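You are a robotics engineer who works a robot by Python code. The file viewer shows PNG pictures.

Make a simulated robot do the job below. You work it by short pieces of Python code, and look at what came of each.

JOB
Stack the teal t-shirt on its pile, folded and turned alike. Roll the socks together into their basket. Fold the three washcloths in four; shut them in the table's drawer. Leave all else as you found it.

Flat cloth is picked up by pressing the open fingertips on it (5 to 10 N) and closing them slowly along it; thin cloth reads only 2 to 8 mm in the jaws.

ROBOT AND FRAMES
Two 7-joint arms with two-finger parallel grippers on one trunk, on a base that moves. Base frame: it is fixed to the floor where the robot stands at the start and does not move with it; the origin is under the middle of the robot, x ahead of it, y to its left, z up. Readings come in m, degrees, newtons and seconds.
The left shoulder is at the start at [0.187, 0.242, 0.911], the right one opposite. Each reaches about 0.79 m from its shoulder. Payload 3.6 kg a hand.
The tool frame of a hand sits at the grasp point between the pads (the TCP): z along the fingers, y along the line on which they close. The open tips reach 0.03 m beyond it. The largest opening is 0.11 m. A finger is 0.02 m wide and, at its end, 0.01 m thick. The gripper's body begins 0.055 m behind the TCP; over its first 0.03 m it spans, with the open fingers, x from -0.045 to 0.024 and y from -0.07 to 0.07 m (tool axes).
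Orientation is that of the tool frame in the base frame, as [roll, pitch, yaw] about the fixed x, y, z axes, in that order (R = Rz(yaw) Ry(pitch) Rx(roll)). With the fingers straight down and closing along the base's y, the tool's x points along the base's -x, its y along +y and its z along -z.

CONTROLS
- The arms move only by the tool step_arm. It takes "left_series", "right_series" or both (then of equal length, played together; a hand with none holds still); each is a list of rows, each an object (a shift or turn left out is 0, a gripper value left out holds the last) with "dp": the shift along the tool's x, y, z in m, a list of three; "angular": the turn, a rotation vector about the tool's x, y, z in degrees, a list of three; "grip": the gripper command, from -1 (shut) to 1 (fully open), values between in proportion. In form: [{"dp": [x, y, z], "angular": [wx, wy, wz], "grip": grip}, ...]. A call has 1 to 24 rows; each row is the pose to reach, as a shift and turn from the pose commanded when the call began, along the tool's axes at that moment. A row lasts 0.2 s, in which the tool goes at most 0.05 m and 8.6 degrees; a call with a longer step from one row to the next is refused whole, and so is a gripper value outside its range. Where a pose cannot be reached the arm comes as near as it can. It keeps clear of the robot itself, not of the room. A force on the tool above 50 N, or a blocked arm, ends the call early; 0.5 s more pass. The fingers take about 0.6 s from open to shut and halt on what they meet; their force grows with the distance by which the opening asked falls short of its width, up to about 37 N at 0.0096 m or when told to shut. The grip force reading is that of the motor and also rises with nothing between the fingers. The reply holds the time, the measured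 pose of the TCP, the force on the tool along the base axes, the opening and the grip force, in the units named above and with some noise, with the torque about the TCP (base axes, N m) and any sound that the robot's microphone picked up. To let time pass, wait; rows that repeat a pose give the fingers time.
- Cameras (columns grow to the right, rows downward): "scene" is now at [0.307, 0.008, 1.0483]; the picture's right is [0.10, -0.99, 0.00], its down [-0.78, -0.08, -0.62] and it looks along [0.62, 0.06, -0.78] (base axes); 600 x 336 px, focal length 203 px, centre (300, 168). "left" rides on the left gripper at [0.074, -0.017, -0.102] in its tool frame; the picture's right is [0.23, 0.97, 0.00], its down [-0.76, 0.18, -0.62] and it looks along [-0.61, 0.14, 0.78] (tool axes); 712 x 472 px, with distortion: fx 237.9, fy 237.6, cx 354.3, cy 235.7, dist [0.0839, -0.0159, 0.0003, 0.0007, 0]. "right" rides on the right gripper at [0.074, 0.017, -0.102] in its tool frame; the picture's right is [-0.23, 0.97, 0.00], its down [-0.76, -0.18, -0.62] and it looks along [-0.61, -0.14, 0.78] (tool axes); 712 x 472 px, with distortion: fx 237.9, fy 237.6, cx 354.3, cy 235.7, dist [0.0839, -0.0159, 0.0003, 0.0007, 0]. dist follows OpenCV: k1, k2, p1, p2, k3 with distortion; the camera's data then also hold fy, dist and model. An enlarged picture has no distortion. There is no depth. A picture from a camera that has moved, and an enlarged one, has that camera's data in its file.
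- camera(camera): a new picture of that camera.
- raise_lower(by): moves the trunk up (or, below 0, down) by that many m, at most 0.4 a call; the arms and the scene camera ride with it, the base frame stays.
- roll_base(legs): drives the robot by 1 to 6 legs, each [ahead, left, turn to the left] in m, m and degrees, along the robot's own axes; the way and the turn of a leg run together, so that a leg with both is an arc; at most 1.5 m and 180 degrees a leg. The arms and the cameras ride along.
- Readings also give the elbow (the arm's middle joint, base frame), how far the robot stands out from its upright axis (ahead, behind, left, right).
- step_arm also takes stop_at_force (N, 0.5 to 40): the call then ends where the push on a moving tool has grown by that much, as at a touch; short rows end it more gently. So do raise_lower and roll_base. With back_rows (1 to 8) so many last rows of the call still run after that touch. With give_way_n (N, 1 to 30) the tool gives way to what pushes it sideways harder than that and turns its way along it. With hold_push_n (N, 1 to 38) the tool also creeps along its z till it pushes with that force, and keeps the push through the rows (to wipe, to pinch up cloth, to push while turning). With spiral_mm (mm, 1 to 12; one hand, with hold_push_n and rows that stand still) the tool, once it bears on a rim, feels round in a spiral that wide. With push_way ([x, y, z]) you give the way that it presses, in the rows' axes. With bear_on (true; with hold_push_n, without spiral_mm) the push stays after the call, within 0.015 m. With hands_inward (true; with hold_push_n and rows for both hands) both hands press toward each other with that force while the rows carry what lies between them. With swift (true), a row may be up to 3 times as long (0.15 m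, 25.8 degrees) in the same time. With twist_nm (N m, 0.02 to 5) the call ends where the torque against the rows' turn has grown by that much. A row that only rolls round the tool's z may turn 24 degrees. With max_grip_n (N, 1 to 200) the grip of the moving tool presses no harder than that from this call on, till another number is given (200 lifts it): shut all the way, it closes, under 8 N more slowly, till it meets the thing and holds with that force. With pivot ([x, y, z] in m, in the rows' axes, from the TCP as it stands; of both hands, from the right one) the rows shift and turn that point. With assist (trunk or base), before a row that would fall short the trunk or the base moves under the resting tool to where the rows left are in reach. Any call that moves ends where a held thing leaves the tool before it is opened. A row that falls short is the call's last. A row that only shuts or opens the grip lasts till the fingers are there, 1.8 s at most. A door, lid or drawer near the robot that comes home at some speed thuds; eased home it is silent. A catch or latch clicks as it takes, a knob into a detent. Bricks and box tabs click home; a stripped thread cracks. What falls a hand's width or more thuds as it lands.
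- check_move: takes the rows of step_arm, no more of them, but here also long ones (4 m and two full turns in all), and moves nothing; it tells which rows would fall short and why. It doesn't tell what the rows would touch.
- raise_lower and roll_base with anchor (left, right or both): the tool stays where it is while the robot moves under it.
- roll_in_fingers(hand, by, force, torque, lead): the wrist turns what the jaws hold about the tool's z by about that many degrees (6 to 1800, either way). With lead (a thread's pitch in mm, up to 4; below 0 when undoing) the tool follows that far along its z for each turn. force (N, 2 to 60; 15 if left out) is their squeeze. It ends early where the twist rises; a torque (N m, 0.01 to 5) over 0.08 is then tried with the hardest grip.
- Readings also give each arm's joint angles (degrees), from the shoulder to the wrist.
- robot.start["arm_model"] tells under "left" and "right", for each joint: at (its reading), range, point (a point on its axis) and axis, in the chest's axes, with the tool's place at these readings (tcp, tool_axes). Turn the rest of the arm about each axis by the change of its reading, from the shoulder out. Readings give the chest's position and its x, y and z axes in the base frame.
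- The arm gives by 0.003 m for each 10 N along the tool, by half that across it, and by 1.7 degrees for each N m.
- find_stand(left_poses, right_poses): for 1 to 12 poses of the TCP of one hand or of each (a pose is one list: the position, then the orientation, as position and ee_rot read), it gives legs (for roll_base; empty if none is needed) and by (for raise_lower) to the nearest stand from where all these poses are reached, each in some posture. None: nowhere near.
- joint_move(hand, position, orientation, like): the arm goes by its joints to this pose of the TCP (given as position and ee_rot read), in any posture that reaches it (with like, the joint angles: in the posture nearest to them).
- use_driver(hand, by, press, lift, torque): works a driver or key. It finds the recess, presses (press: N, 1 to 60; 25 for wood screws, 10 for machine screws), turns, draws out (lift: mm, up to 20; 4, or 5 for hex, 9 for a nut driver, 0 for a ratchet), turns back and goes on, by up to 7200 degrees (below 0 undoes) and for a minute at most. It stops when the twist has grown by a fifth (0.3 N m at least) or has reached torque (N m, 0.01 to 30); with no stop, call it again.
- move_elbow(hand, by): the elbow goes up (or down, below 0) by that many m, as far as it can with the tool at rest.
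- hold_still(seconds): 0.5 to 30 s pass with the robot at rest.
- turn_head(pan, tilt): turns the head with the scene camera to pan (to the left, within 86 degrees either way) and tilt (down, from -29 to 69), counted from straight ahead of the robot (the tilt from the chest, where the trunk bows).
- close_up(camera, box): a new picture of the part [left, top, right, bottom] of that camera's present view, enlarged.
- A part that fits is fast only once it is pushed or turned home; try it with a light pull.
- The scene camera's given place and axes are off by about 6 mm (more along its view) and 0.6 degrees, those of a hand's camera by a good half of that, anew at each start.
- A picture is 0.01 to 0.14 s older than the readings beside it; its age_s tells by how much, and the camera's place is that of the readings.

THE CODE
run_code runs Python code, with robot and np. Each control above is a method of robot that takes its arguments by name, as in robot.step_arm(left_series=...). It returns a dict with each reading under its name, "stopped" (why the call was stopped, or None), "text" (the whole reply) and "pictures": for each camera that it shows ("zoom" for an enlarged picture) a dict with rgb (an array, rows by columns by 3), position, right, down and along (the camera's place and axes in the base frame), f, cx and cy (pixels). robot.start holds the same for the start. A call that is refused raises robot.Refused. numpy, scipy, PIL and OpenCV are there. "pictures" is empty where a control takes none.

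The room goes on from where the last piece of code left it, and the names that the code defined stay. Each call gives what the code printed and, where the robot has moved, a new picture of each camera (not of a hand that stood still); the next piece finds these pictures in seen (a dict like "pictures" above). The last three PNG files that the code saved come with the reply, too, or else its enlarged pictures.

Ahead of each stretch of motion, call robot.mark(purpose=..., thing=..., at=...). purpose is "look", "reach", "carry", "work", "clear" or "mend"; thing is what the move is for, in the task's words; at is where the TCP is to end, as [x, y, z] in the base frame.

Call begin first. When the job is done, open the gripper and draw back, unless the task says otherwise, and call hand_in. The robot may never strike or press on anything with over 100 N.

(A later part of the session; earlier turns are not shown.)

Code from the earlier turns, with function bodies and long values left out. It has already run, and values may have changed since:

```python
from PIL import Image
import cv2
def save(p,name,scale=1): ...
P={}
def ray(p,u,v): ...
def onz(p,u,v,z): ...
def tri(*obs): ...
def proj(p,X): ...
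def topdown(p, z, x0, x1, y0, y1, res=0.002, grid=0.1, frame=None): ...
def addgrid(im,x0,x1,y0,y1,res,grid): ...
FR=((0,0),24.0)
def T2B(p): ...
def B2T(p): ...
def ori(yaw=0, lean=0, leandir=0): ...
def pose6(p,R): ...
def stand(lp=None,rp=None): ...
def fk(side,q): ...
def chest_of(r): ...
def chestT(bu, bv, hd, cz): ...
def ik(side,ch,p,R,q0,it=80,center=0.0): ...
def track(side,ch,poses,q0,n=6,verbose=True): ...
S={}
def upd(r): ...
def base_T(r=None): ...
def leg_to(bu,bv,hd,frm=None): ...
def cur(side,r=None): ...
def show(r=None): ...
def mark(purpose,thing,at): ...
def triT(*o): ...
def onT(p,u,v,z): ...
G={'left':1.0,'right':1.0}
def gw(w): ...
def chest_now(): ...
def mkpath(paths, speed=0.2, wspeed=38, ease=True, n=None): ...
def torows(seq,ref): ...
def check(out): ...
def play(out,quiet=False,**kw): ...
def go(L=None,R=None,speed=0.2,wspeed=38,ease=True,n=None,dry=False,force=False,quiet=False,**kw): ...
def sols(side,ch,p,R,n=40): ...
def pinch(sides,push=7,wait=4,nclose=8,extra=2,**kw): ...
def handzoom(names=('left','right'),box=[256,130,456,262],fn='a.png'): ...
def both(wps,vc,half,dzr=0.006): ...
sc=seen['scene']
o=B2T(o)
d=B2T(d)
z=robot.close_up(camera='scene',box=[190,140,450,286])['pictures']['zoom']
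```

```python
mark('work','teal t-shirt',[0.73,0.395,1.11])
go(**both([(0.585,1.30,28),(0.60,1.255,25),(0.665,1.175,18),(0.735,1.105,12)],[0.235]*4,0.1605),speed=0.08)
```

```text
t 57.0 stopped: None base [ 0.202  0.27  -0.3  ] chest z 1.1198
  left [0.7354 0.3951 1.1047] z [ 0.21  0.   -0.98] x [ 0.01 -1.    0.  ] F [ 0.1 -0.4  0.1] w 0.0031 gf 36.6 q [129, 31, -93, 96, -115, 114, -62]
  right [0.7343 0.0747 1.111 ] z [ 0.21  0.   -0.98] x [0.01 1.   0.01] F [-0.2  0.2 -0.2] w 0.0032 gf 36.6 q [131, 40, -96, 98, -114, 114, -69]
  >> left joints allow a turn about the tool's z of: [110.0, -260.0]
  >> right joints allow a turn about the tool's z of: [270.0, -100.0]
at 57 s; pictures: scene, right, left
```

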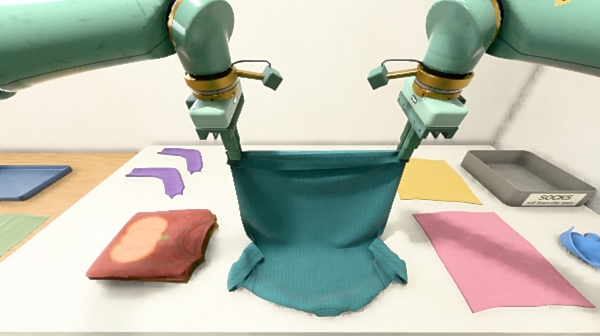

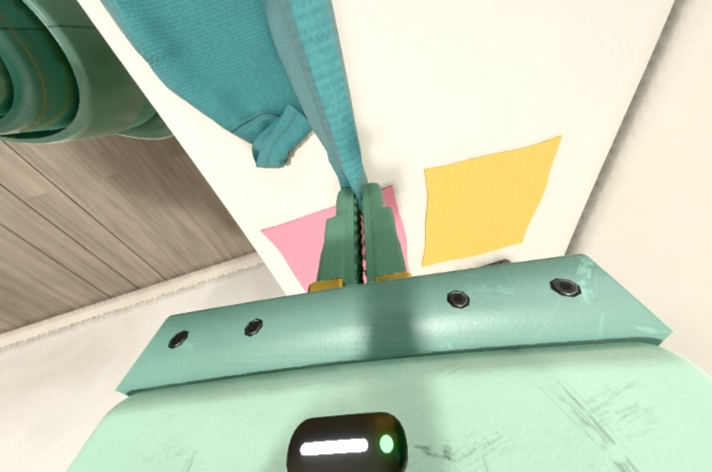

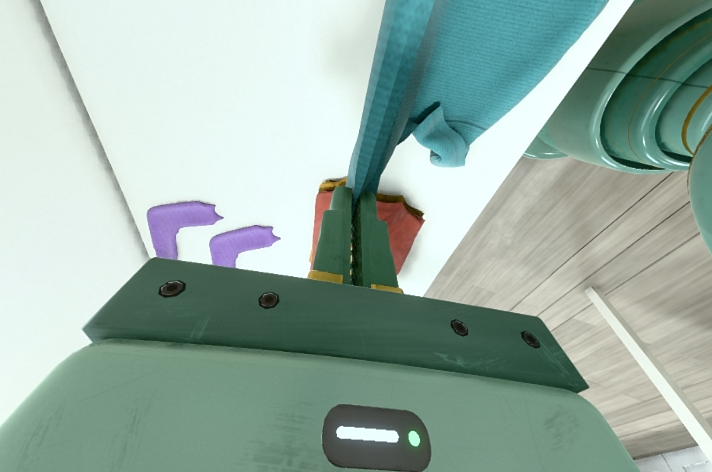

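```python
mark('work','teal t-shirt',[1.03,0.395,0.845])
upd(robot.roll_base(legs=[leg_to(0.335,0.235,0)],anchor='both')); show()
go(**both([(0.84,1.01,12),(0.94,0.915,12),(1.00,0.865,10),(1.03,0.845,8)],[0.235]*4,0.161),speed=0.12)
```

```text
t 60.9 stopped: None base [0.335 0.232 0.3  ] chest z 1.1197
  left [0.7359 0.3956 1.1046] z [ 0.21  0.   -0.98] x [ 0. -1.  0.] F [ 0.1 -0.4 -0.3] w 0.0031 gf 37.3 q [132, 45, -85, 126, -110, 118, -47]
  right [0.736  0.0756 1.1119] z [ 0.21  0.   -0.98] x [-0.  1. -0.] F [-0.2 -0.  -0.4] w 0.0032 gf 37.1 q [134, 44, -86, 125, -108, 118, -47]
t 65.5 stopped: None base [0.335 0.232 0.3  ] chest z 1.1197
  left [1.0304 0.3959 0.8455] z [ 0.14 -0.01 -0.99] x [-0.   -1.    0.01] F [-0.2 -0.6 -0.1] w 0.0031 gf 36.9 q [97, 12, -98, 42, -116, 87, -84]
  right [1.0303 0.0735 0.8511] z [ 0.14 -0.   -0.99] x [-0.  1. -0.] F [-0.4  0.4 -0.1] w 0.0032 gf 37.3 q [98, 13, -99, 44, -115, 87, -83]
  >> left joints allow a turn about the tool's z of: [90.0, -270.0]
  >> right joints allow a turn about the tool's z of: [270.0, -90.0]
at 65 s; pictures: scene, right, left
```

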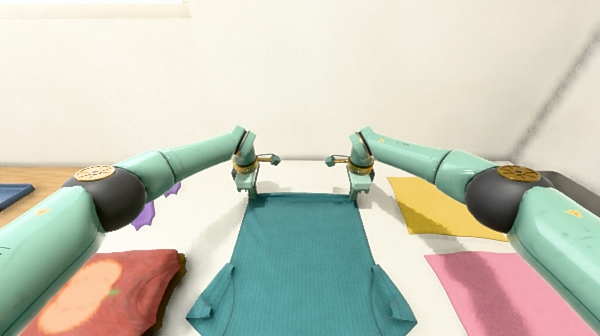

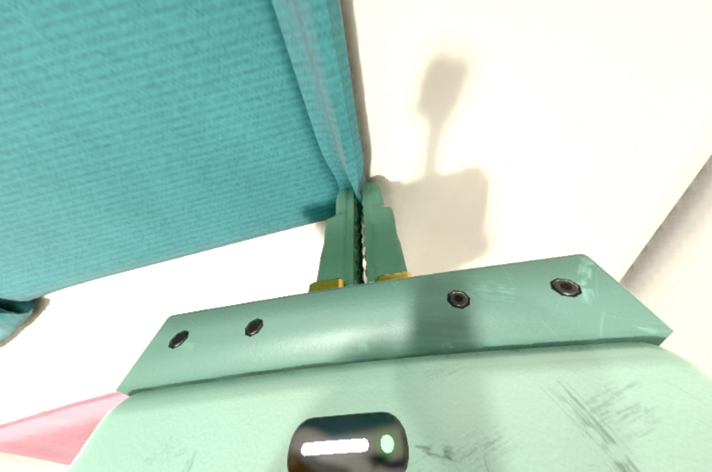

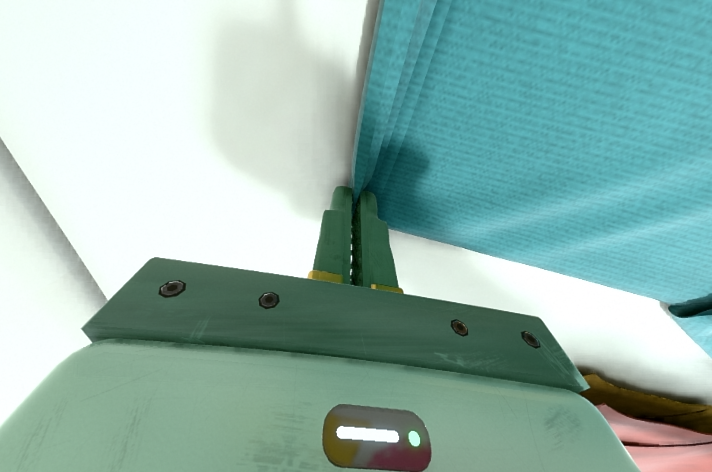

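```python
mark('clear','teal t-shirt',[1.0,0.42,0.93])
go(L=[([1.033,0.396,0.846],None,0.045),([1.04,0.40,0.875],ori(90,10)),([1.0,0.42,0.94],ori(90,10))],
   R=[([1.033,0.074,0.852],None,0.045),([1.04,0.07,0.881],ori(-90,10)),([1.0,0.05,0.94],ori(-90,10))],speed=0.12)
upd(robot.turn_head(pan=0,tilt=50))
def look(u0=0.5,u1=1.2,v0=-0.15,v1=0.85,z=0.81,res=0.001,cam='scene',fn='a.png',grid=0.05):
    p=robot.camera(camera=cam)['pictures'][cam]
    # sharper: enlarge the region of interest
    pts=T2B([[u,v,z] for u in(u0,u1) for v in(v0,v1)]); uv=proj(p,pts)
    im=topdown(p,z,u0,u1,v0,v1,res,0,FR)
    if cam=='scene':
        H,W=p['rgb'].shape[:2]
        l,t=np.clip(uv.min(0),0,[W,H]); r_,b=np.clip(uv.max(0),0,[W,H])
        nx=max(1,int(np.ceil((r_-l)/260))); ny=max(1,int(np.ceil((b-t)/145)))
        for i in range(nx):
            for j in range(ny):
                bx=[max(0,l+(r_-l)*i/nx-4),max(0,t+(b-t)*j/ny-4),min(W,l+(r_-l)*(i+1)/nx+4),min(H,t+(b-t)*(j+1)/ny+4)]
                q=robot.close_up(camera=cam,box=[int(x) for x in bx])['pictures']['zoom']
                a=topdown(q,z,u0,u1,v0,v1,res,0,FR)
                q2=dict(q);q2['rgb']=np.full_like(q['rgb'],255); m=topdown(q2,z,u0,u1,v0,v1,res,0,FR)[...,0]==255
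                m=cv2.erode(m.astype(np.uint8),np.ones((5,5),np.uint8))>0
                im[m]=a[m]
    Image.fromarray(addgrid(im,u0,u1,v0,v1,res,grid) if grid else im).save(fn)
    return p
P['s4']=look(0.5,1.15,-0.1,0.6,res=0.0008)
```

```text
t 67.5 stopped: None base [0.335 0.232 0.3  ] chest z 1.1197
  left [0.9994 0.4198 0.94  ] z [ 0.18  0.01 -0.98] x [ 0.01 -1.   -0.01] F [ 0.3 -0.1  0.3] w 0.0451 gf 0.1 q [109, 25, -99, 66, -117, 94, -77]
  right [0.9993 0.0492 0.94  ] z [ 0.17  0.   -0.98] x [-0.  1.  0.] F [ 0.  -0.2 -0.2] w 0.0452 gf 0.1 q [109, 26, -100, 67, -116, 94, -77]
  >> left joints allow a turn about the tool's z of: [90.0, -270.0]
  >> right joints allow a turn about the tool's z of: [270.0, -90.0]
at 69 s; pictures: scene, right, left, a.png
```

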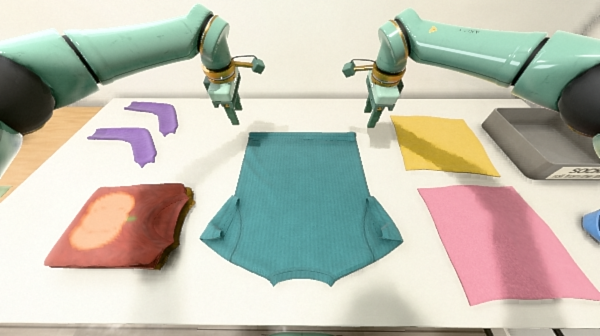

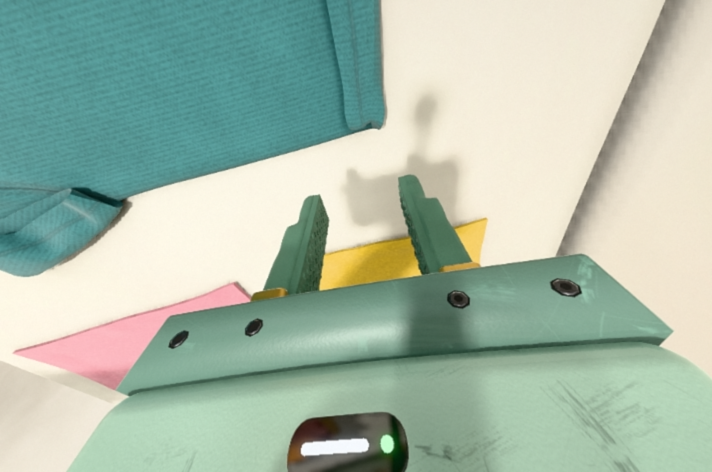

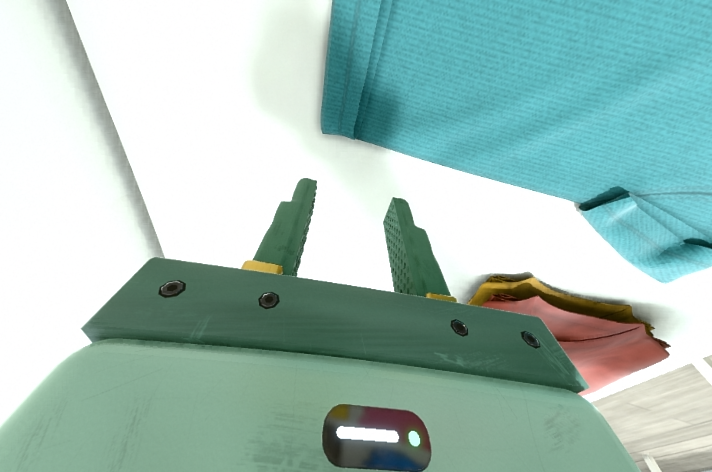

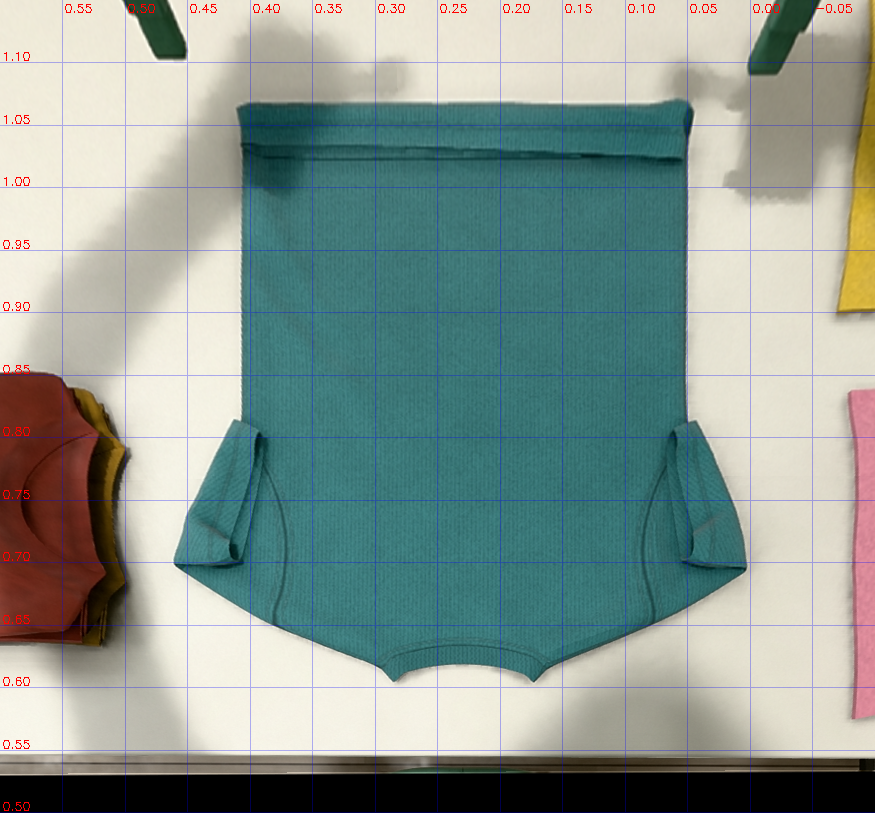

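```python
def segd(a,b,c,d):
    t=np.linspace(0,1,12)[:,None]; A=a+(b-a)*t; B=c+(d-c)*t
    return np.linalg.norm(A[:,None]-B[None],axis=2).min()
def caps(side,ch,q):
    c,C=ch; p,R,pts,_=fk(side,q); W=lambda x:c+C@x
    sg=1 if side=='right' else -1
    return [(W(pts[1]),W(pts[3]),0.06),(W(pts[3]),W(pts[5]),0.05),(W(pts[5]),W(p-R[:,2]*0.09),0.05),
            (W(p+R@[-0.01,-0.05,-0.075]),W(p+R@[-0.01,0.05,-0.075]),0.035),(W(p+R@[0.08,sg*0.017,-0.11]),W(p+R@[0.04,0,-0.12]),0.025)]
def armgap(ch,ql,qr):
    return min(segd(a,b,c,d)-r1-r2 for a,b,r1 in caps('left',ch,ql) for c,d,r2 in caps('right',ch,qr))
def trial(st,LP,RP,verbose=True):
    ch=chestT(*st); ql=S['r']['left_joint angles']; qr=S['r']['right_joint angles']; out=[]
    for l,r_ in zip(LP,RP):
        ql,el=track('left',ch,[l],ql,verbose=False); qr,er=track('right',ch,[r_],qr,verbose=False)
        out.append((round(el,3),round(er,3),round(armgap(ch,ql,qr),3)))
        if verbose: print('  ',out[-1],ql.round(0),qr.round(0))
    return out
for st in [(0.38,0.33,-15,1.12),(0.38,0.38,-25,1.12),(0.37,0.44,-30,1.12),(0.38,0.30,-30,1.12)]:
    print(st)
    trial(st,[([1.0,0.42,0.94],ori(45)),([1.03,0.388,0.835],ori(0)),([1.03,0.28,0.845],ori(0))],
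             [([0.8,0.3,0.94],ori(-135)),([0.72,0.43,0.84],ori(-180)),([0.72,0.25,0.85],ori(-180))])
```

```text
(0.38, 0.33, -15, 1.12)
   (np.float64(0.0), np.float64(0.0), np.float64(0.037)) [ 114.   41. -105.   86. -111.  100. -107.] [ 115.   -1. -100.   94. -106.   94.    5.]
   (np.float64(0.0), np.float64(0.0), np.float64(0.052)) [ 103.   30. -109.   70. -108.   86. -151.] [  87.  -22.  -95.   85. -139.  109.   58.]
   (np.float64(0.0), np.float64(0.0), np.float64(0.103)) [ 102.   12. -108.   53. -105.   89. -152.] [ 108.    8. -109.  117. -118.   84.   70.]
(0.38, 0.38, -25, 1.12)
   (np.float64(0.0), np.float64(0.0), np.float64(0.037)) [ 114.   51. -104.   94. -114.  102. -100.] [ 115.   -6. -100.   89. -106.   95.   -6.]
   (np.float64(0.0), np.float64(0.007), np.float64(0.073)) [ 103.   41. -108.   79. -111.   86. -143.] [  78.  -21.  -90.   88. -154.  120.   42.]
   (np.float64(0.0), np.float64(0.0), np.float64(0.103)) [ 103.   22. -108.   62. -107.   89. -142.] [ 108.    5. -109.  112. -116.   84.   57.]
(0.37, 0.44, -30, 1.12)
   (np.float64(0.0), np.float64(0.0), np.float64(0.037)) [ 114.   49. -105.   91. -114.  102.  -96.] [ 114.   -4. -101.   85. -106.   95.  -17.]
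   (np.float64(0.0), np.float64(0.0), np.float64(0.09)) [ 102.   40. -108.   75. -111.   87. -140.] [ 101.  -21. -105.   89. -118.   90.   54.]
   (np.float64(0.0), np.float64(0.0), np.float64(0.103)) [ 101.   19. -107.   53. -107.   90. -144.] [ 107.    9. -109.  108. -115.   84.   44.]
(0.38, 0.3, -30, 1.12)
   (np.float64(0.0), np.float64(0.063), np.float64(0.068)) [ 113.   73. -100.  103. -122.  108. -110.] [ 111.  -14.  -96.   84. -107.   91.    3.]
   (np.float64(0.0), np.float64(0.124), np.float64(0.116)) [ 101.   63. -105.   92. -117.   88. -147.] [  73.  -18.  -92.   92. -145.  106.   58.]
   (np.float64(0.0), np.float64(0.0), np.float64(0.103)) [ 104.   46. -107.   83. -113.   88. -140.] [ 105.  -14. -105.   98. -116.   88.   56.]
at 69 s; pictures: none, as the robot has not moved
```

```python
st=(0.365,0.43,-20,1.12)
o=trial(st,[([1.0,0.42,0.94],ori(45)),([1.03,0.388,0.835],ori(0)),([1.03,0.28,0.845],ori(0))],
             [([0.8,0.3,0.94],ori(-135)),([0.72,0.43,0.84],ori(-180)),([0.72,0.25,0.85],ori(-180))])
if max(max(a[:2]) for a in o)<0.002:
    mark('reach','teal t-shirt',[1.025,0.39,0.875])
    upd(robot.roll_base(legs=[leg_to(*st[:3])])); show()
    go(L=[([1.02,0.40,0.92],ori(35),0.035),([1.025,0.39,0.875],ori(0),0.03)],R=[([0.78,0.27,0.95],ori(-145),0.04),([0.725,0.43,0.89],ori(-179.9),0.04)])
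```

```text
(np.float64(0.0), np.float64(0.0), np.float64(0.037)) [ 113.   32. -105.   77. -109.  100. -102.] [ 115.    8. -101.   96. -107.   95.   -8.]
   (np.float64(0.0), np.float64(0.0), np.float64(0.086)) [ 101.   21. -108.   58. -106.   88. -150.] [ 103.  -12. -106.   97. -117.   87.   63.]
   (np.float64(0.002), np.float64(0.0), np.float64(0.101)) [  96.  -10. -105.   11. -107.   97. -169.] [ 108.   20. -110.  117. -118.   84.   53.]
at 69 s; pictures: none, as the robot has not moved
```

```python
st=(0.372,0.405,-22,1.12)
o=trial(st,[([1.0,0.42,0.94],ori(45)),([1.025,0.388,0.835],ori(0)),([1.025,0.28,0.845],ori(0))],
             [([0.8,0.3,0.94],ori(-135)),([0.72,0.43,0.84],ori(-180)),([0.72,0.25,0.85],ori(-180))])
if max(max(a[:2]) for a in o)<0.002:
    mark('reach','teal t-shirt',[1.025,0.39,0.875])
    upd(robot.roll_base(legs=[leg_to(*st[:3])])); show()
    go(L=[([1.02,0.39,0.92],ori(35),0.035),([1.025,0.39,0.875],ori(0),0.03)],R=[([0.77,0.25,0.95],ori(-145),0.04),([0.725,0.43,0.89],ori(-179.9),0.04)])
```

```text
(np.float64(0.0), np.float64(0.0), np.float64(0.037)) [ 114.   41. -105.   85. -112.  100. -101.] [ 115.    1. -101.   93. -106.   95.   -6.]
   (np.float64(0.0), np.float64(0.0), np.float64(0.083)) [ 103.   31. -109.   71. -109.   86. -145.] [ 102.  -18. -105.   92. -117.   89.   62.]
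   (np.float64(0.0), np.float64(0.0), np.float64(0.098)) [ 101.   10. -107.   47. -106.   91. -149.] [ 108.   13. -110.  115. -117.   84.   55.]
t 70.6 stopped: None base [  0.375   0.405 -22.2  ] chest z 1.1196
  left [1.058  0.324  0.9398] z [ 0.16 -0.06 -0.98] x [-0.38 -0.93 -0.  ] F [ 0.2  0.1 -0.2] w 0.0451 gf 0.0 q [109, 25, -99, 66, -117, 94, -77]
  right [ 0.9166 -0.018   0.9397] z [ 0.16 -0.06 -0.99] x [0.38 0.93 0.  ] F [-0.3  0.  -0.1] w 0.0452 gf 0.1 q [109, 25, -100, 66, -116, 94, -77]
t 73.9 stopped: None base [  0.375   0.405 -22.2  ] chest z 1.1197
  left [1.0251 0.3896 0.8754] z [-0.  0. -1.] x [-1. -0.  0.] F [-0.  -0.1  0. ] w 0.0321 gf 0.1 q [107, 33, -108, 74, -109, 91, -145]
  right [0.7246 0.4305 0.8903] z [-0.  0. -1.] x [1. 0. 0.] F [-0.4 -0.   0. ] w 0.0393 gf 0.0 q [94, -17, -91, 93, -134, 112, 51]
  >> left joints allow a turn about the tool's z of: [20.0, -340.0]
  >> right joints allow a turn about the tool's z of: [140.0, -230.0]
at 74 s; pictures: scene, right, left
```

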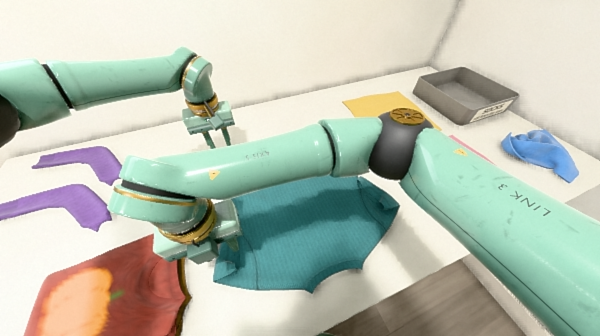

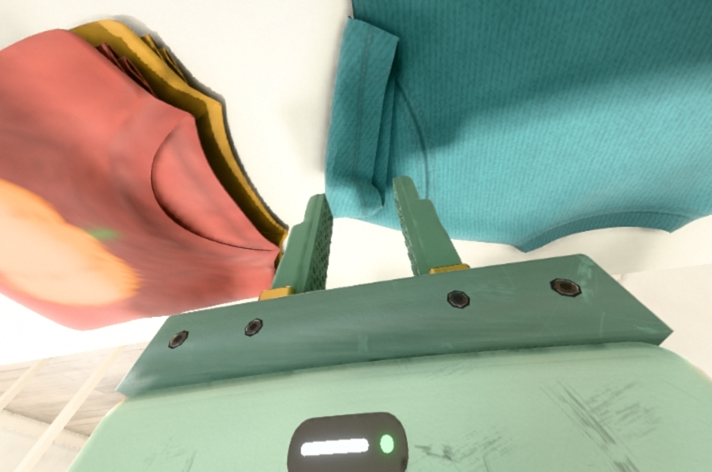

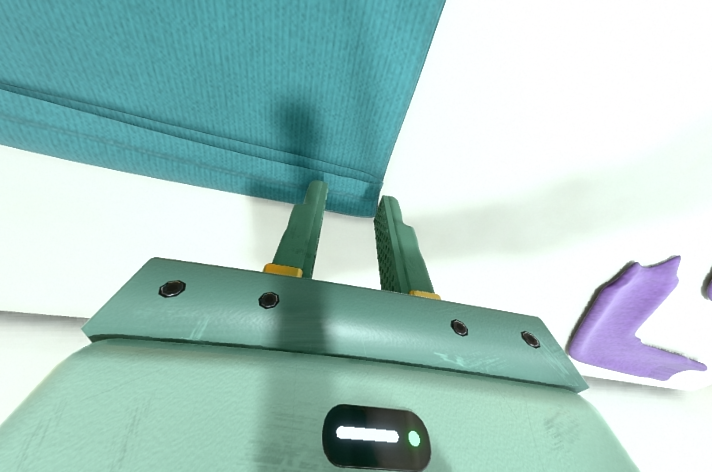

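```python
def handmap(cam,z,half=0.1,res=0.0004,p=None,c=None):
    p=p or robot.camera(camera=cam)['pictures'][cam]
    c=cur(cam)[0] if c is None else c
    im=topdown(p,z,c[0]-half,c[0]+half,c[1]-half,c[1]+half,res,0.02,FR)
    pp,R=cur(cam); w=S['r'][cam+'_width']
    for sg in(1,-1):
        q=[pp+R.apply([a,sg*(w/2+b),0.03]) for a,b in((-0.01,0),(0.01,0),(0.01,0.01),(-0.01,0.01))]
        cv2.polylines(im,[np.array([[(c[1]+half-x[1])/res,(c[0]+half-x[0])/res] for x in q]).round().astype(np.int32)],True,(255,255,0),1)
    return im
def handmaps(zl=0.805,zr=0.81,half=0.12,fn='a.png'):
    Image.fromarray(np.hstack([handmap('left',zl,half),handmap('right',zr,half)])).save(fn)
handmaps()
print(onT(seen['right'],525,250,0.81),onT(seen['right'],673,231,0.81))
```

```text
[0.6012 0.2847 0.81  ] [0.5989 0.1693 0.81  ]
at 74 s; pictures: a.png
```

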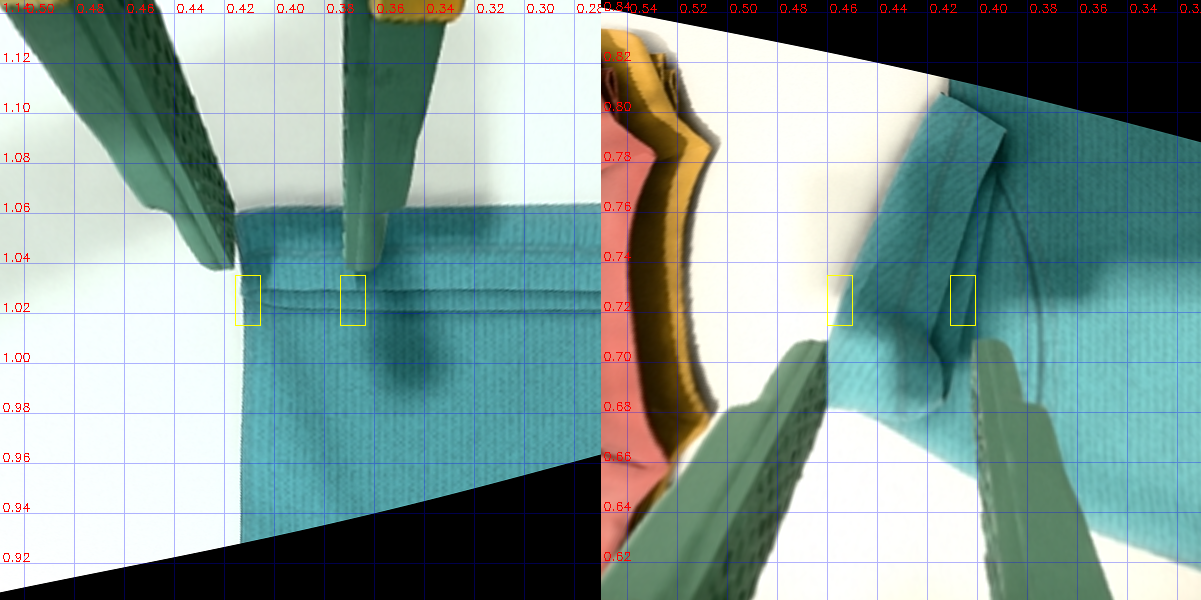

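```python
def pinch(shift,push=7,wait=5,step=0.005,extra=3,quiet=False,**kw):
    # shift: side -> table-frame shift made while closing
    n=max(int(np.ceil(((G[s]+1)*0.055-0.012)/step)) for s in shift); ser={}
    for s,d in shift.items():
        w0=(G[s]+1)*0.055; R=cur(s)[1]; d=np.array(d,float)
        ws=[w0]*wait+list(np.linspace(w0,0.012,n+1)[1:])+[0]*(1+extra)
        fr=[0]*wait+list((w0-np.linspace(w0,0.012,n+1)[1:])/(w0-0.003))+[1]*(1+extra)
        ser[s+'_series']=[{'dp':[float(x) for x in R.inv().apply(d*f)],'angular':[0,0,0],'grip':gw(w)} for w,f in zip(ws,fr)]
    r=upd(robot.step_arm(**ser,hold_push_n=push,**kw))
    for s in shift: G[s]=-1.0
    if not quiet: show()
    return r
mark('reach','teal t-shirt',[1.035,0.389,0.838])
go(L=[([1.035,0.389,0.841],ori(0))],R=[([0.708,0.43,0.845],ori(-179.9))],speed=0.07,quiet=True)
mark('work','teal t-shirt',[1.035,0.375,0.833])
pinch({'left':[0,-0.014,0],'right':[0,-0.018,0]})
handzoom()
```

```text
t 78.7 stopped: None base [  0.375   0.405 -22.2  ] chest z 1.12
  left [1.0349 0.3762 0.8342] z [ 0.01 -0.01 -1.  ] x [-1.   -0.   -0.01] F [-0.2  2.1  7.4] w 0.002 gf 36.8 q [102, 29, -108, 67, -109, 87, -146]
  right [0.7075 0.4127 0.8393] z [ 0.01  0.01 -1.  ] x [ 1.   -0.    0.01] F [-1.1  1.8  7.5] w 0.0044 gf 5.4 q [89, -13, -96, 98, -138, 107, 56]
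  >> left joints allow a turn about the tool's z of: [20.0, -340.0]
  >> right joints allow a turn about the tool's z of: [130.0, -240.0]
at 79 s; pictures: scene, right, left, a.png
```

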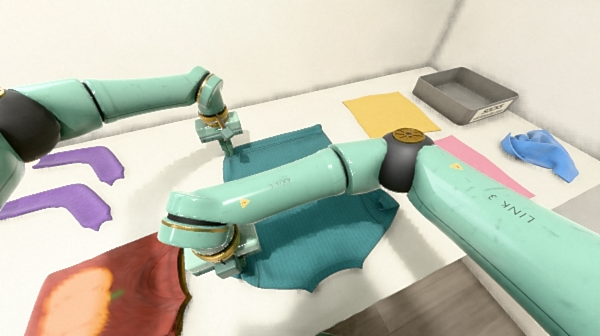

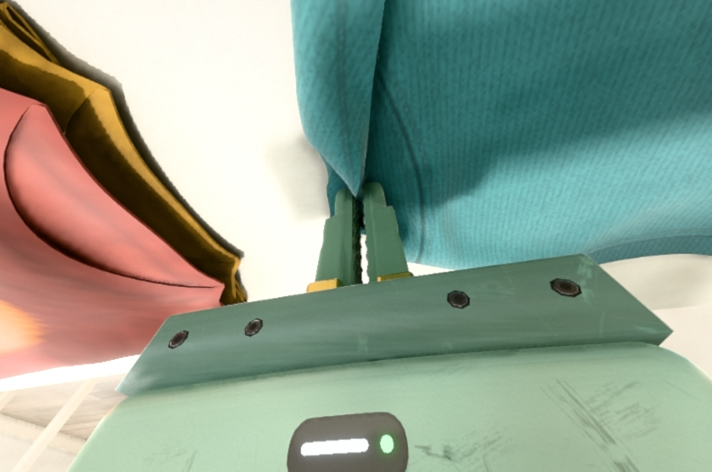

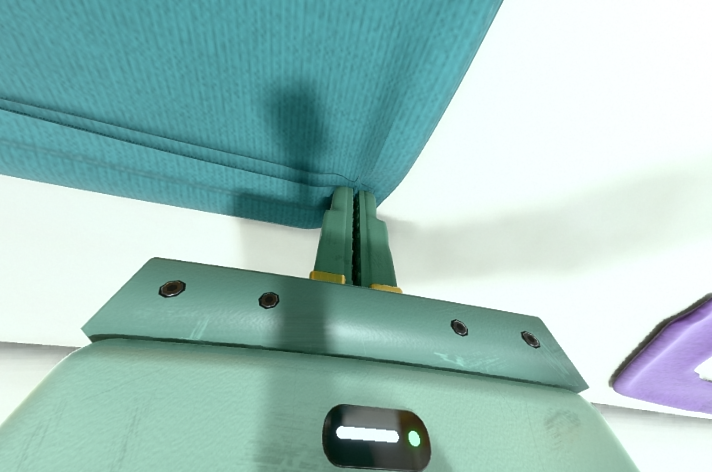

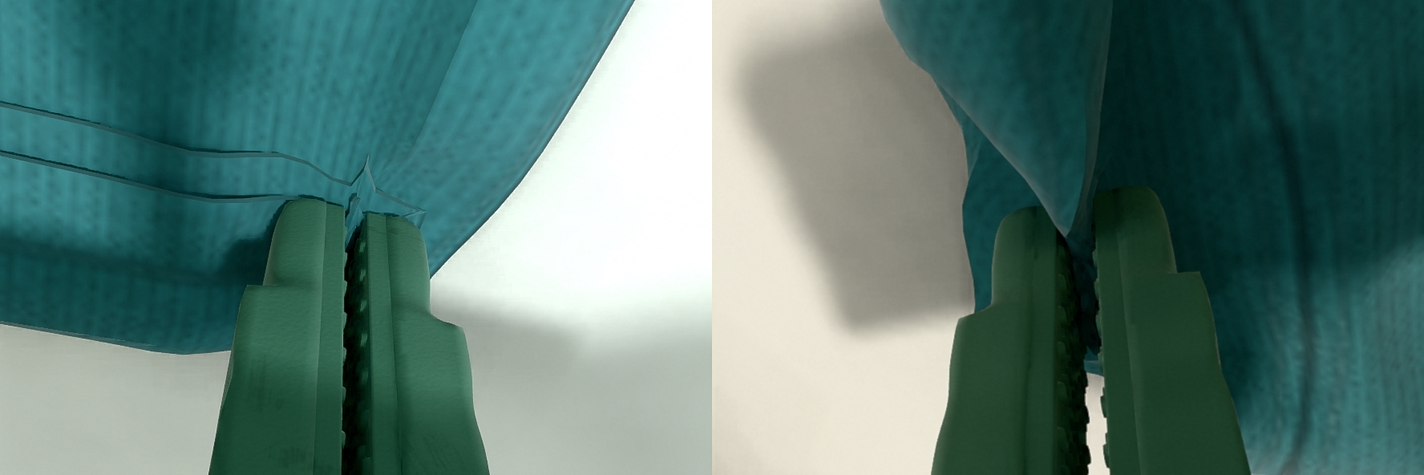

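```python
def arc(p0,p1,h,angs,R,zend=None):
    p0=np.array(p0,float);p1=np.array(p1,float); out=[]
    for a in angs:
        f=(1-np.cos(np.radians(a)))/2; p=p0+(p1-p0)*f; p[2]+=h*np.sin(np.radians(a)); out.append((p,R))
    return out
aL=lambda an:arc([1.036,0.376,0.835],[1.038,0.289,0.843],0.038,an,ori(0))
aR=lambda an:arc([0.7075,0.412,0.840],[0.7065,0.245,0.848],0.07,an,ori(-179.9))
mark('work','teal t-shirt',[1.038,0.289,0.843])
go(L=aL([30,60,90]),R=aR([30,60,90]),speed=0.08)
```

```text
t 81.0 stopped: None base [  0.375   0.405 -22.2  ] chest z 1.1198
  left [1.0373 0.3311 0.8742] z [-0.    0.01 -1.  ] x [-1.  0.  0.] F [-0.1 -0.1 -0.4] w 0.002 gf 37.3 q [105, 21, -107, 60, -107, 93, -149]
  right [0.7084 0.3272 0.9117] z [-0.01 -0.01 -1.  ] x [ 1.    0.01 -0.01] F [-0.2 -0.  -0.2] w 0.0041 gf 3.5 q [98, 2, -89, 112, -130, 113, 50]
  >> left joints allow a turn about the tool's z of: [20.0, -340.0]
  >> right joints allow a turn about the tool's z of: [140.0, -230.0]
at 81 s; pictures: scene, right, left
```

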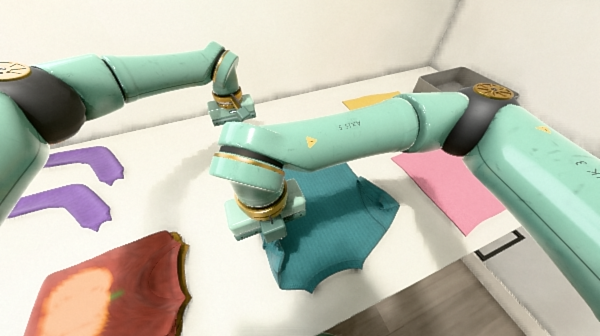

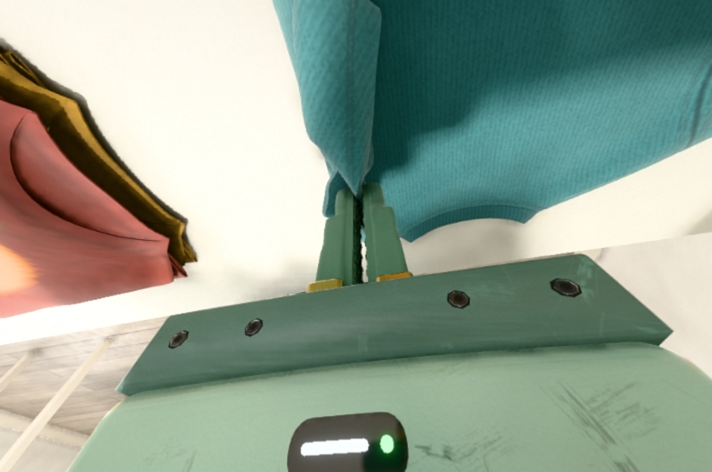

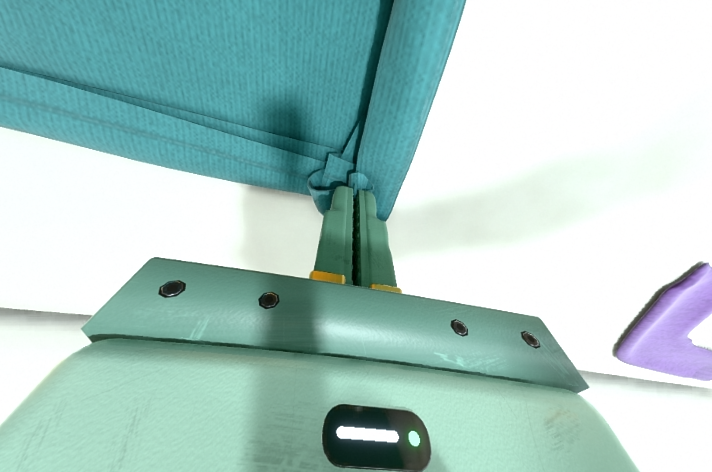

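```python
go(L=aL([120,150,180]),R=aR([120,150,180]),speed=0.08)
handmaps(0.806,0.811,half=0.13)
```

```text
t 83.7 stopped: None base [  0.375   0.405 -22.2  ] chest z 1.1204
  left [1.038  0.2887 0.8435] z [ 0.01  0.   -1.  ] x [-1.   -0.   -0.01] F [-0.   0.7  2.9] w 0.002 gf 37.3 q [100, 12, -107, 46, -106, 91, -151]
  right [0.7064 0.245  0.8478] z [ 0.  0. -1.] x [ 1. -0. -0.] F [-0.3  0.   0.6] w 0.0041 gf 4.5 q [92, 18, -95, 118, -136, 106, 46]
  >> left joints allow a turn about the tool's z of: [20.0, -330.0]
  >> right joints allow a turn about the tool's z of: [140.0, -240.0]
at 84 s; pictures: scene, right, left, a.png
```

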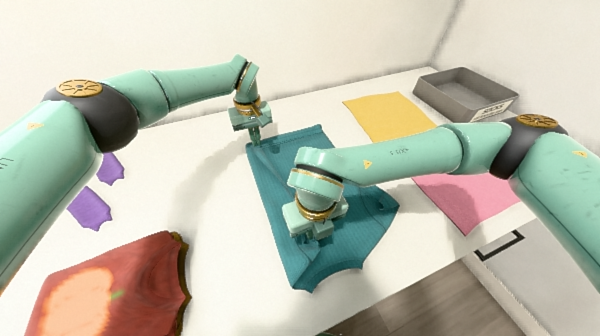

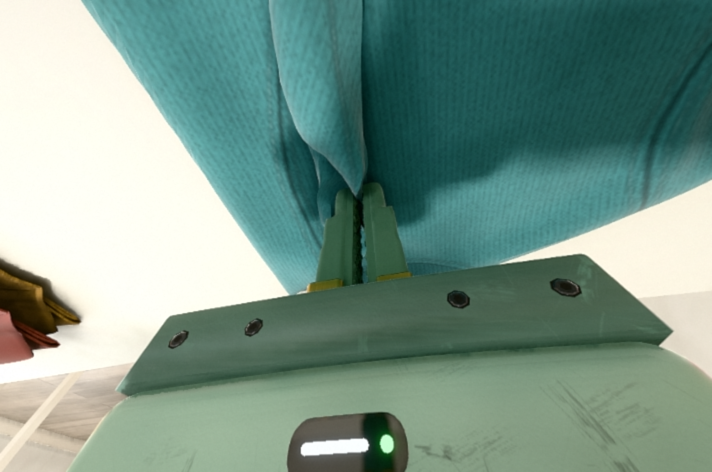

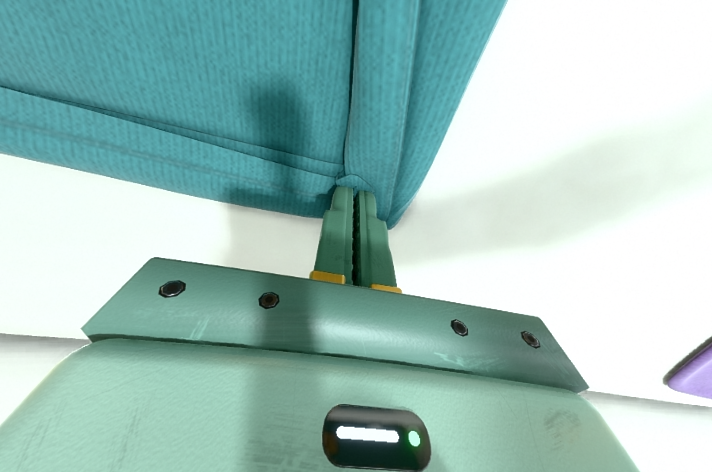

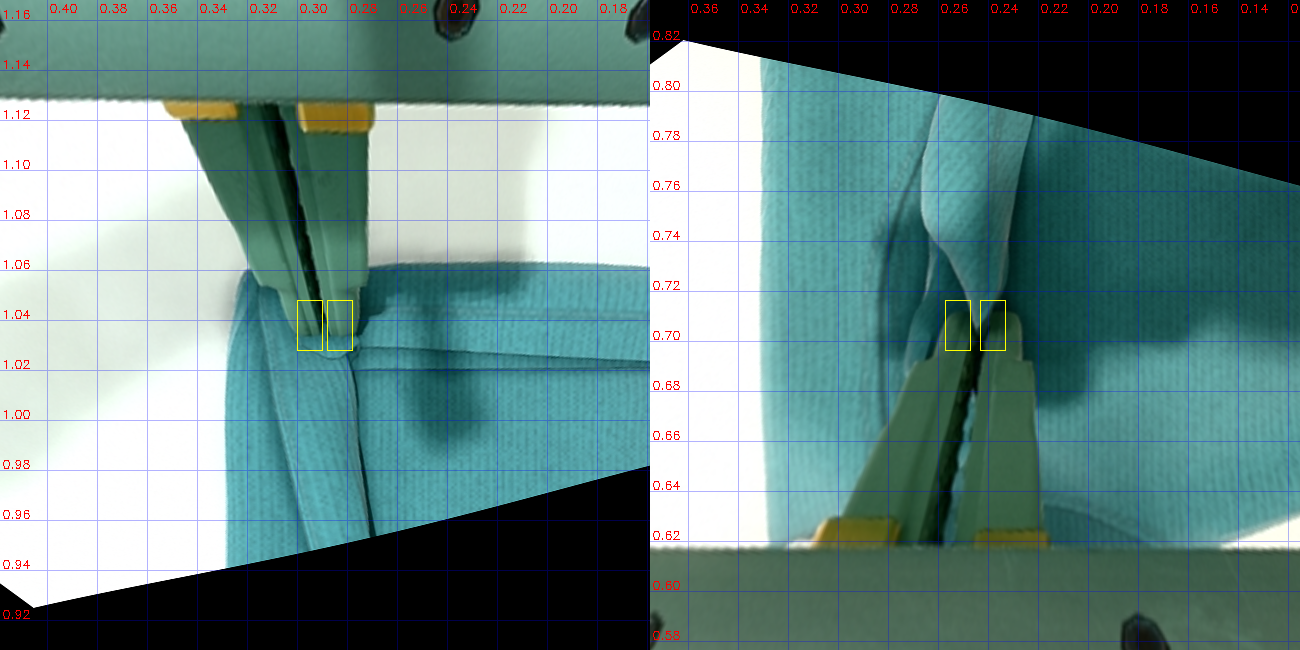

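```python
mark('clear','teal t-shirt',[1.02,0.29,0.94])
go(L=[([1.038,0.289,0.847],None,0.022),([1.038,0.289,0.875],),([1.0,0.30,0.94],ori(15),0.032)],
   R=[([0.7065,0.245,0.851],None,0.024),([0.7065,0.245,0.88],),([0.76,0.12,0.95],ori(-155),0.032)],speed=0.15,quiet=True)
mark('reach','teal t-shirt',[0.71,0.03,0.89])
upd(robot.roll_base(legs=[leg_to(0.368,0.058,22)])); show()
P['s5']=look(0.5,1.15,-0.1,0.6,res=0.0008)
```

```text
t 88.6 stopped: None base [ 0.371  0.064 22.2  ] chest z 1.1203
  left [0.8883 0.4229 0.9394] z [ 0.   -0.01 -1.  ] x [-0.51 -0.86  0.  ] F [ 0.1  0.2 -0.3] w 0.0321 gf 0.0 q [112, 21, -106, 68, -107, 99, -128]
  right [0.8415 0.1265 0.9505] z [ 0.  0. -1.] x [0.35 0.94 0.  ] F [-0.2 -0.5  0. ] w 0.033 gf 0.1 q [109, 34, -94, 111, -119, 107, -4]
at 89 s; pictures: scene, right, left, a.png
```

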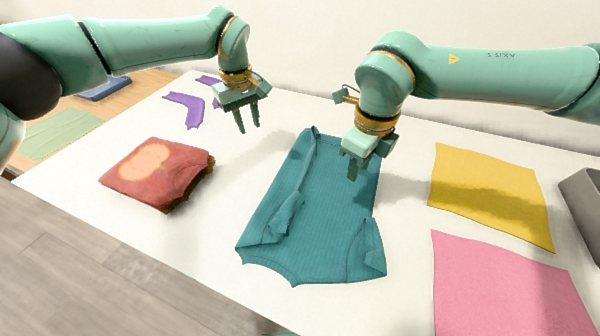

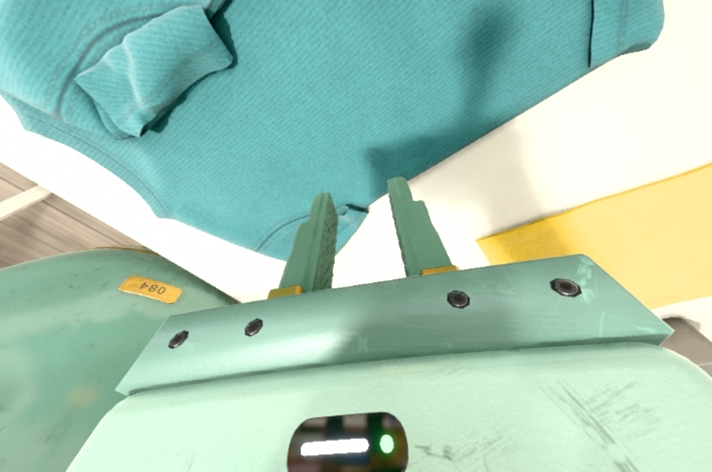

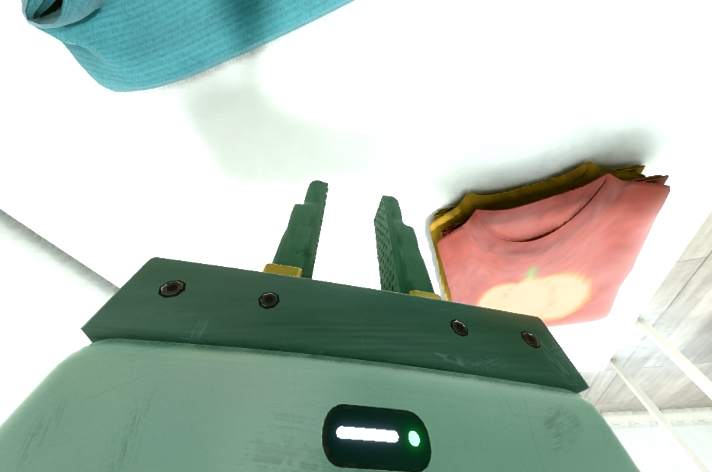

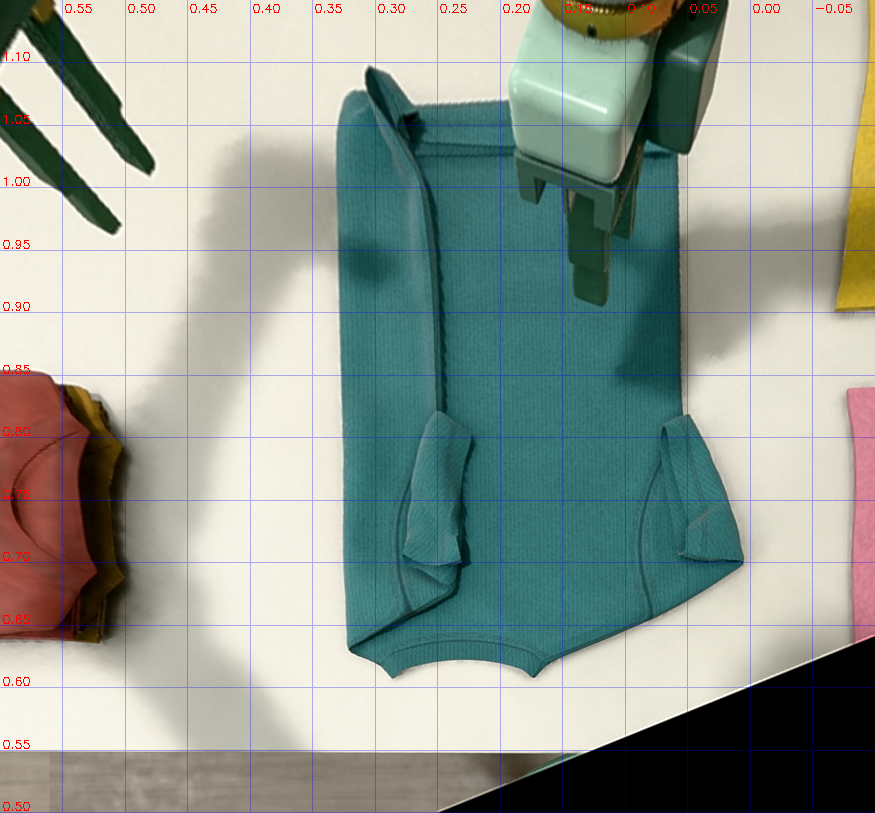

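```python
LP=[([0.76,0.28,0.95],ori(125),0.04),([0.715,0.035,0.89],ori(179.9),0.04)]
RP=[([0.98,0.07,0.93],ori(-45),0.032),([1.01,0.078,0.875],ori(0),0.032)]
o=trial((*base_T(),1.12),[a[:2] for a in LP],[a[:2] for a in RP])
if min(a[2] for a in o)>0.02:
    go(L=LP,R=RP)
    handmaps(0.806,0.81)
```

```text
(np.float64(0.0), np.float64(0.0), np.float64(0.095)) [ 116.   22. -101.  109. -109.   97.  -22.] [ 113.   39. -105.   89. -111.   98.  -95.]
   (np.float64(0.0), np.float64(0.0), np.float64(0.073)) [ 109.  -19. -101.   94. -111.   91.   62.] [ 108.   34. -109.   78. -109.   90. -143.]
t 92.4 stopped: None base [ 0.371  0.064 22.2  ] chest z 1.1209
  left [0.7146 0.0353 0.89  ] z [-0. -0. -1.] x [ 1.   -0.01 -0.  ] F [ 0.1  0.1 -0.3] w 0.0381 gf 0.0 q [94, -16, -91, 94, -134, 112, 52]
  right [1.0099 0.079  0.8741] z [-0.  0. -1.] x [-1. -0. -0.] F [-0.6 -0.7 -0.2] w 0.033 gf 0.0 q [108, 33, -110, 76, -108, 89, -143]
  >> left joints allow a turn about the tool's z of: [230.0, -140.0]
  >> right joints allow a turn about the tool's z of: [340.0, -30.0]
Traceback (most recent call last):
  File "code36", line 7, in <module>
    handmaps(0.806,0.81)
    ~~~~~~~~^^^^^^^^^^^^
  File "code31", line 12, in handmaps
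    Image.fromarray(np.hstack([handmap('left',zl,half),handmap('right',zr,half)])).save(fn)
                    ~~~~~~~~~^^^^^^^^^^^^^^^^^^^^^^^^^^^^^^^^^^^^^^^^^^^^^^^^^^^^
ValueError: all the input array dimensions except for the concatenation axis must match exactly, but along dimension 0, the array at index 0 has size 600 and the array at index 1 has size 601
at 92 s; pictures: scene, right, left
```

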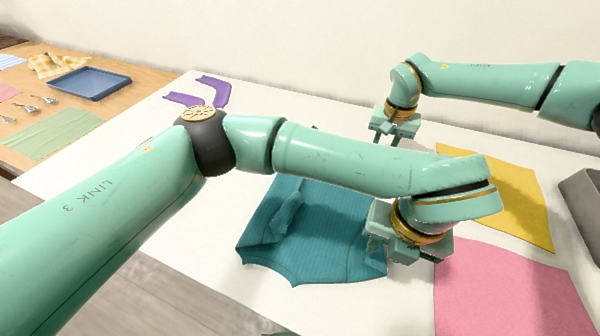

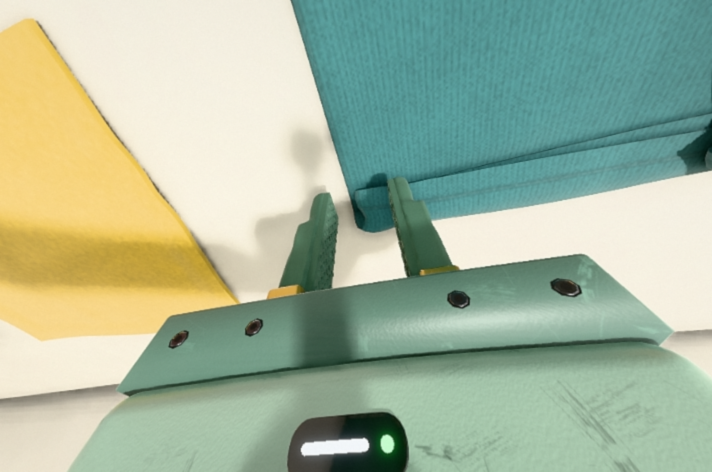

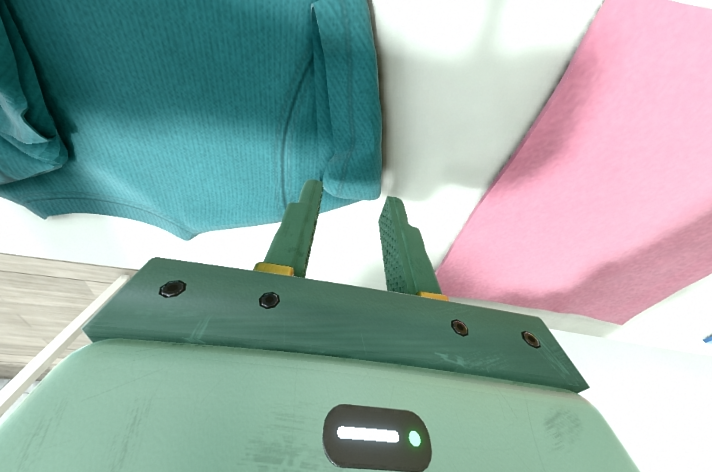

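```python
def handmaps(zl=0.805,zr=0.81,half=0.12,fn='a.png'):
    a,b=handmap('left',zl,half),handmap('right',zr,half); n=min(len(a),len(b))
    Image.fromarray(np.hstack([a[:n],b[:n]])).save(fn)
handmaps(0.806,0.81)
print(onT(seen['left'],190,239,0.806),onT(seen['left'],43,218,0.806))
```

```text
[0.6056 0.1741 0.806 ] [0.6046 0.2864 0.806 ]
at 92 s; pictures: a.png
```

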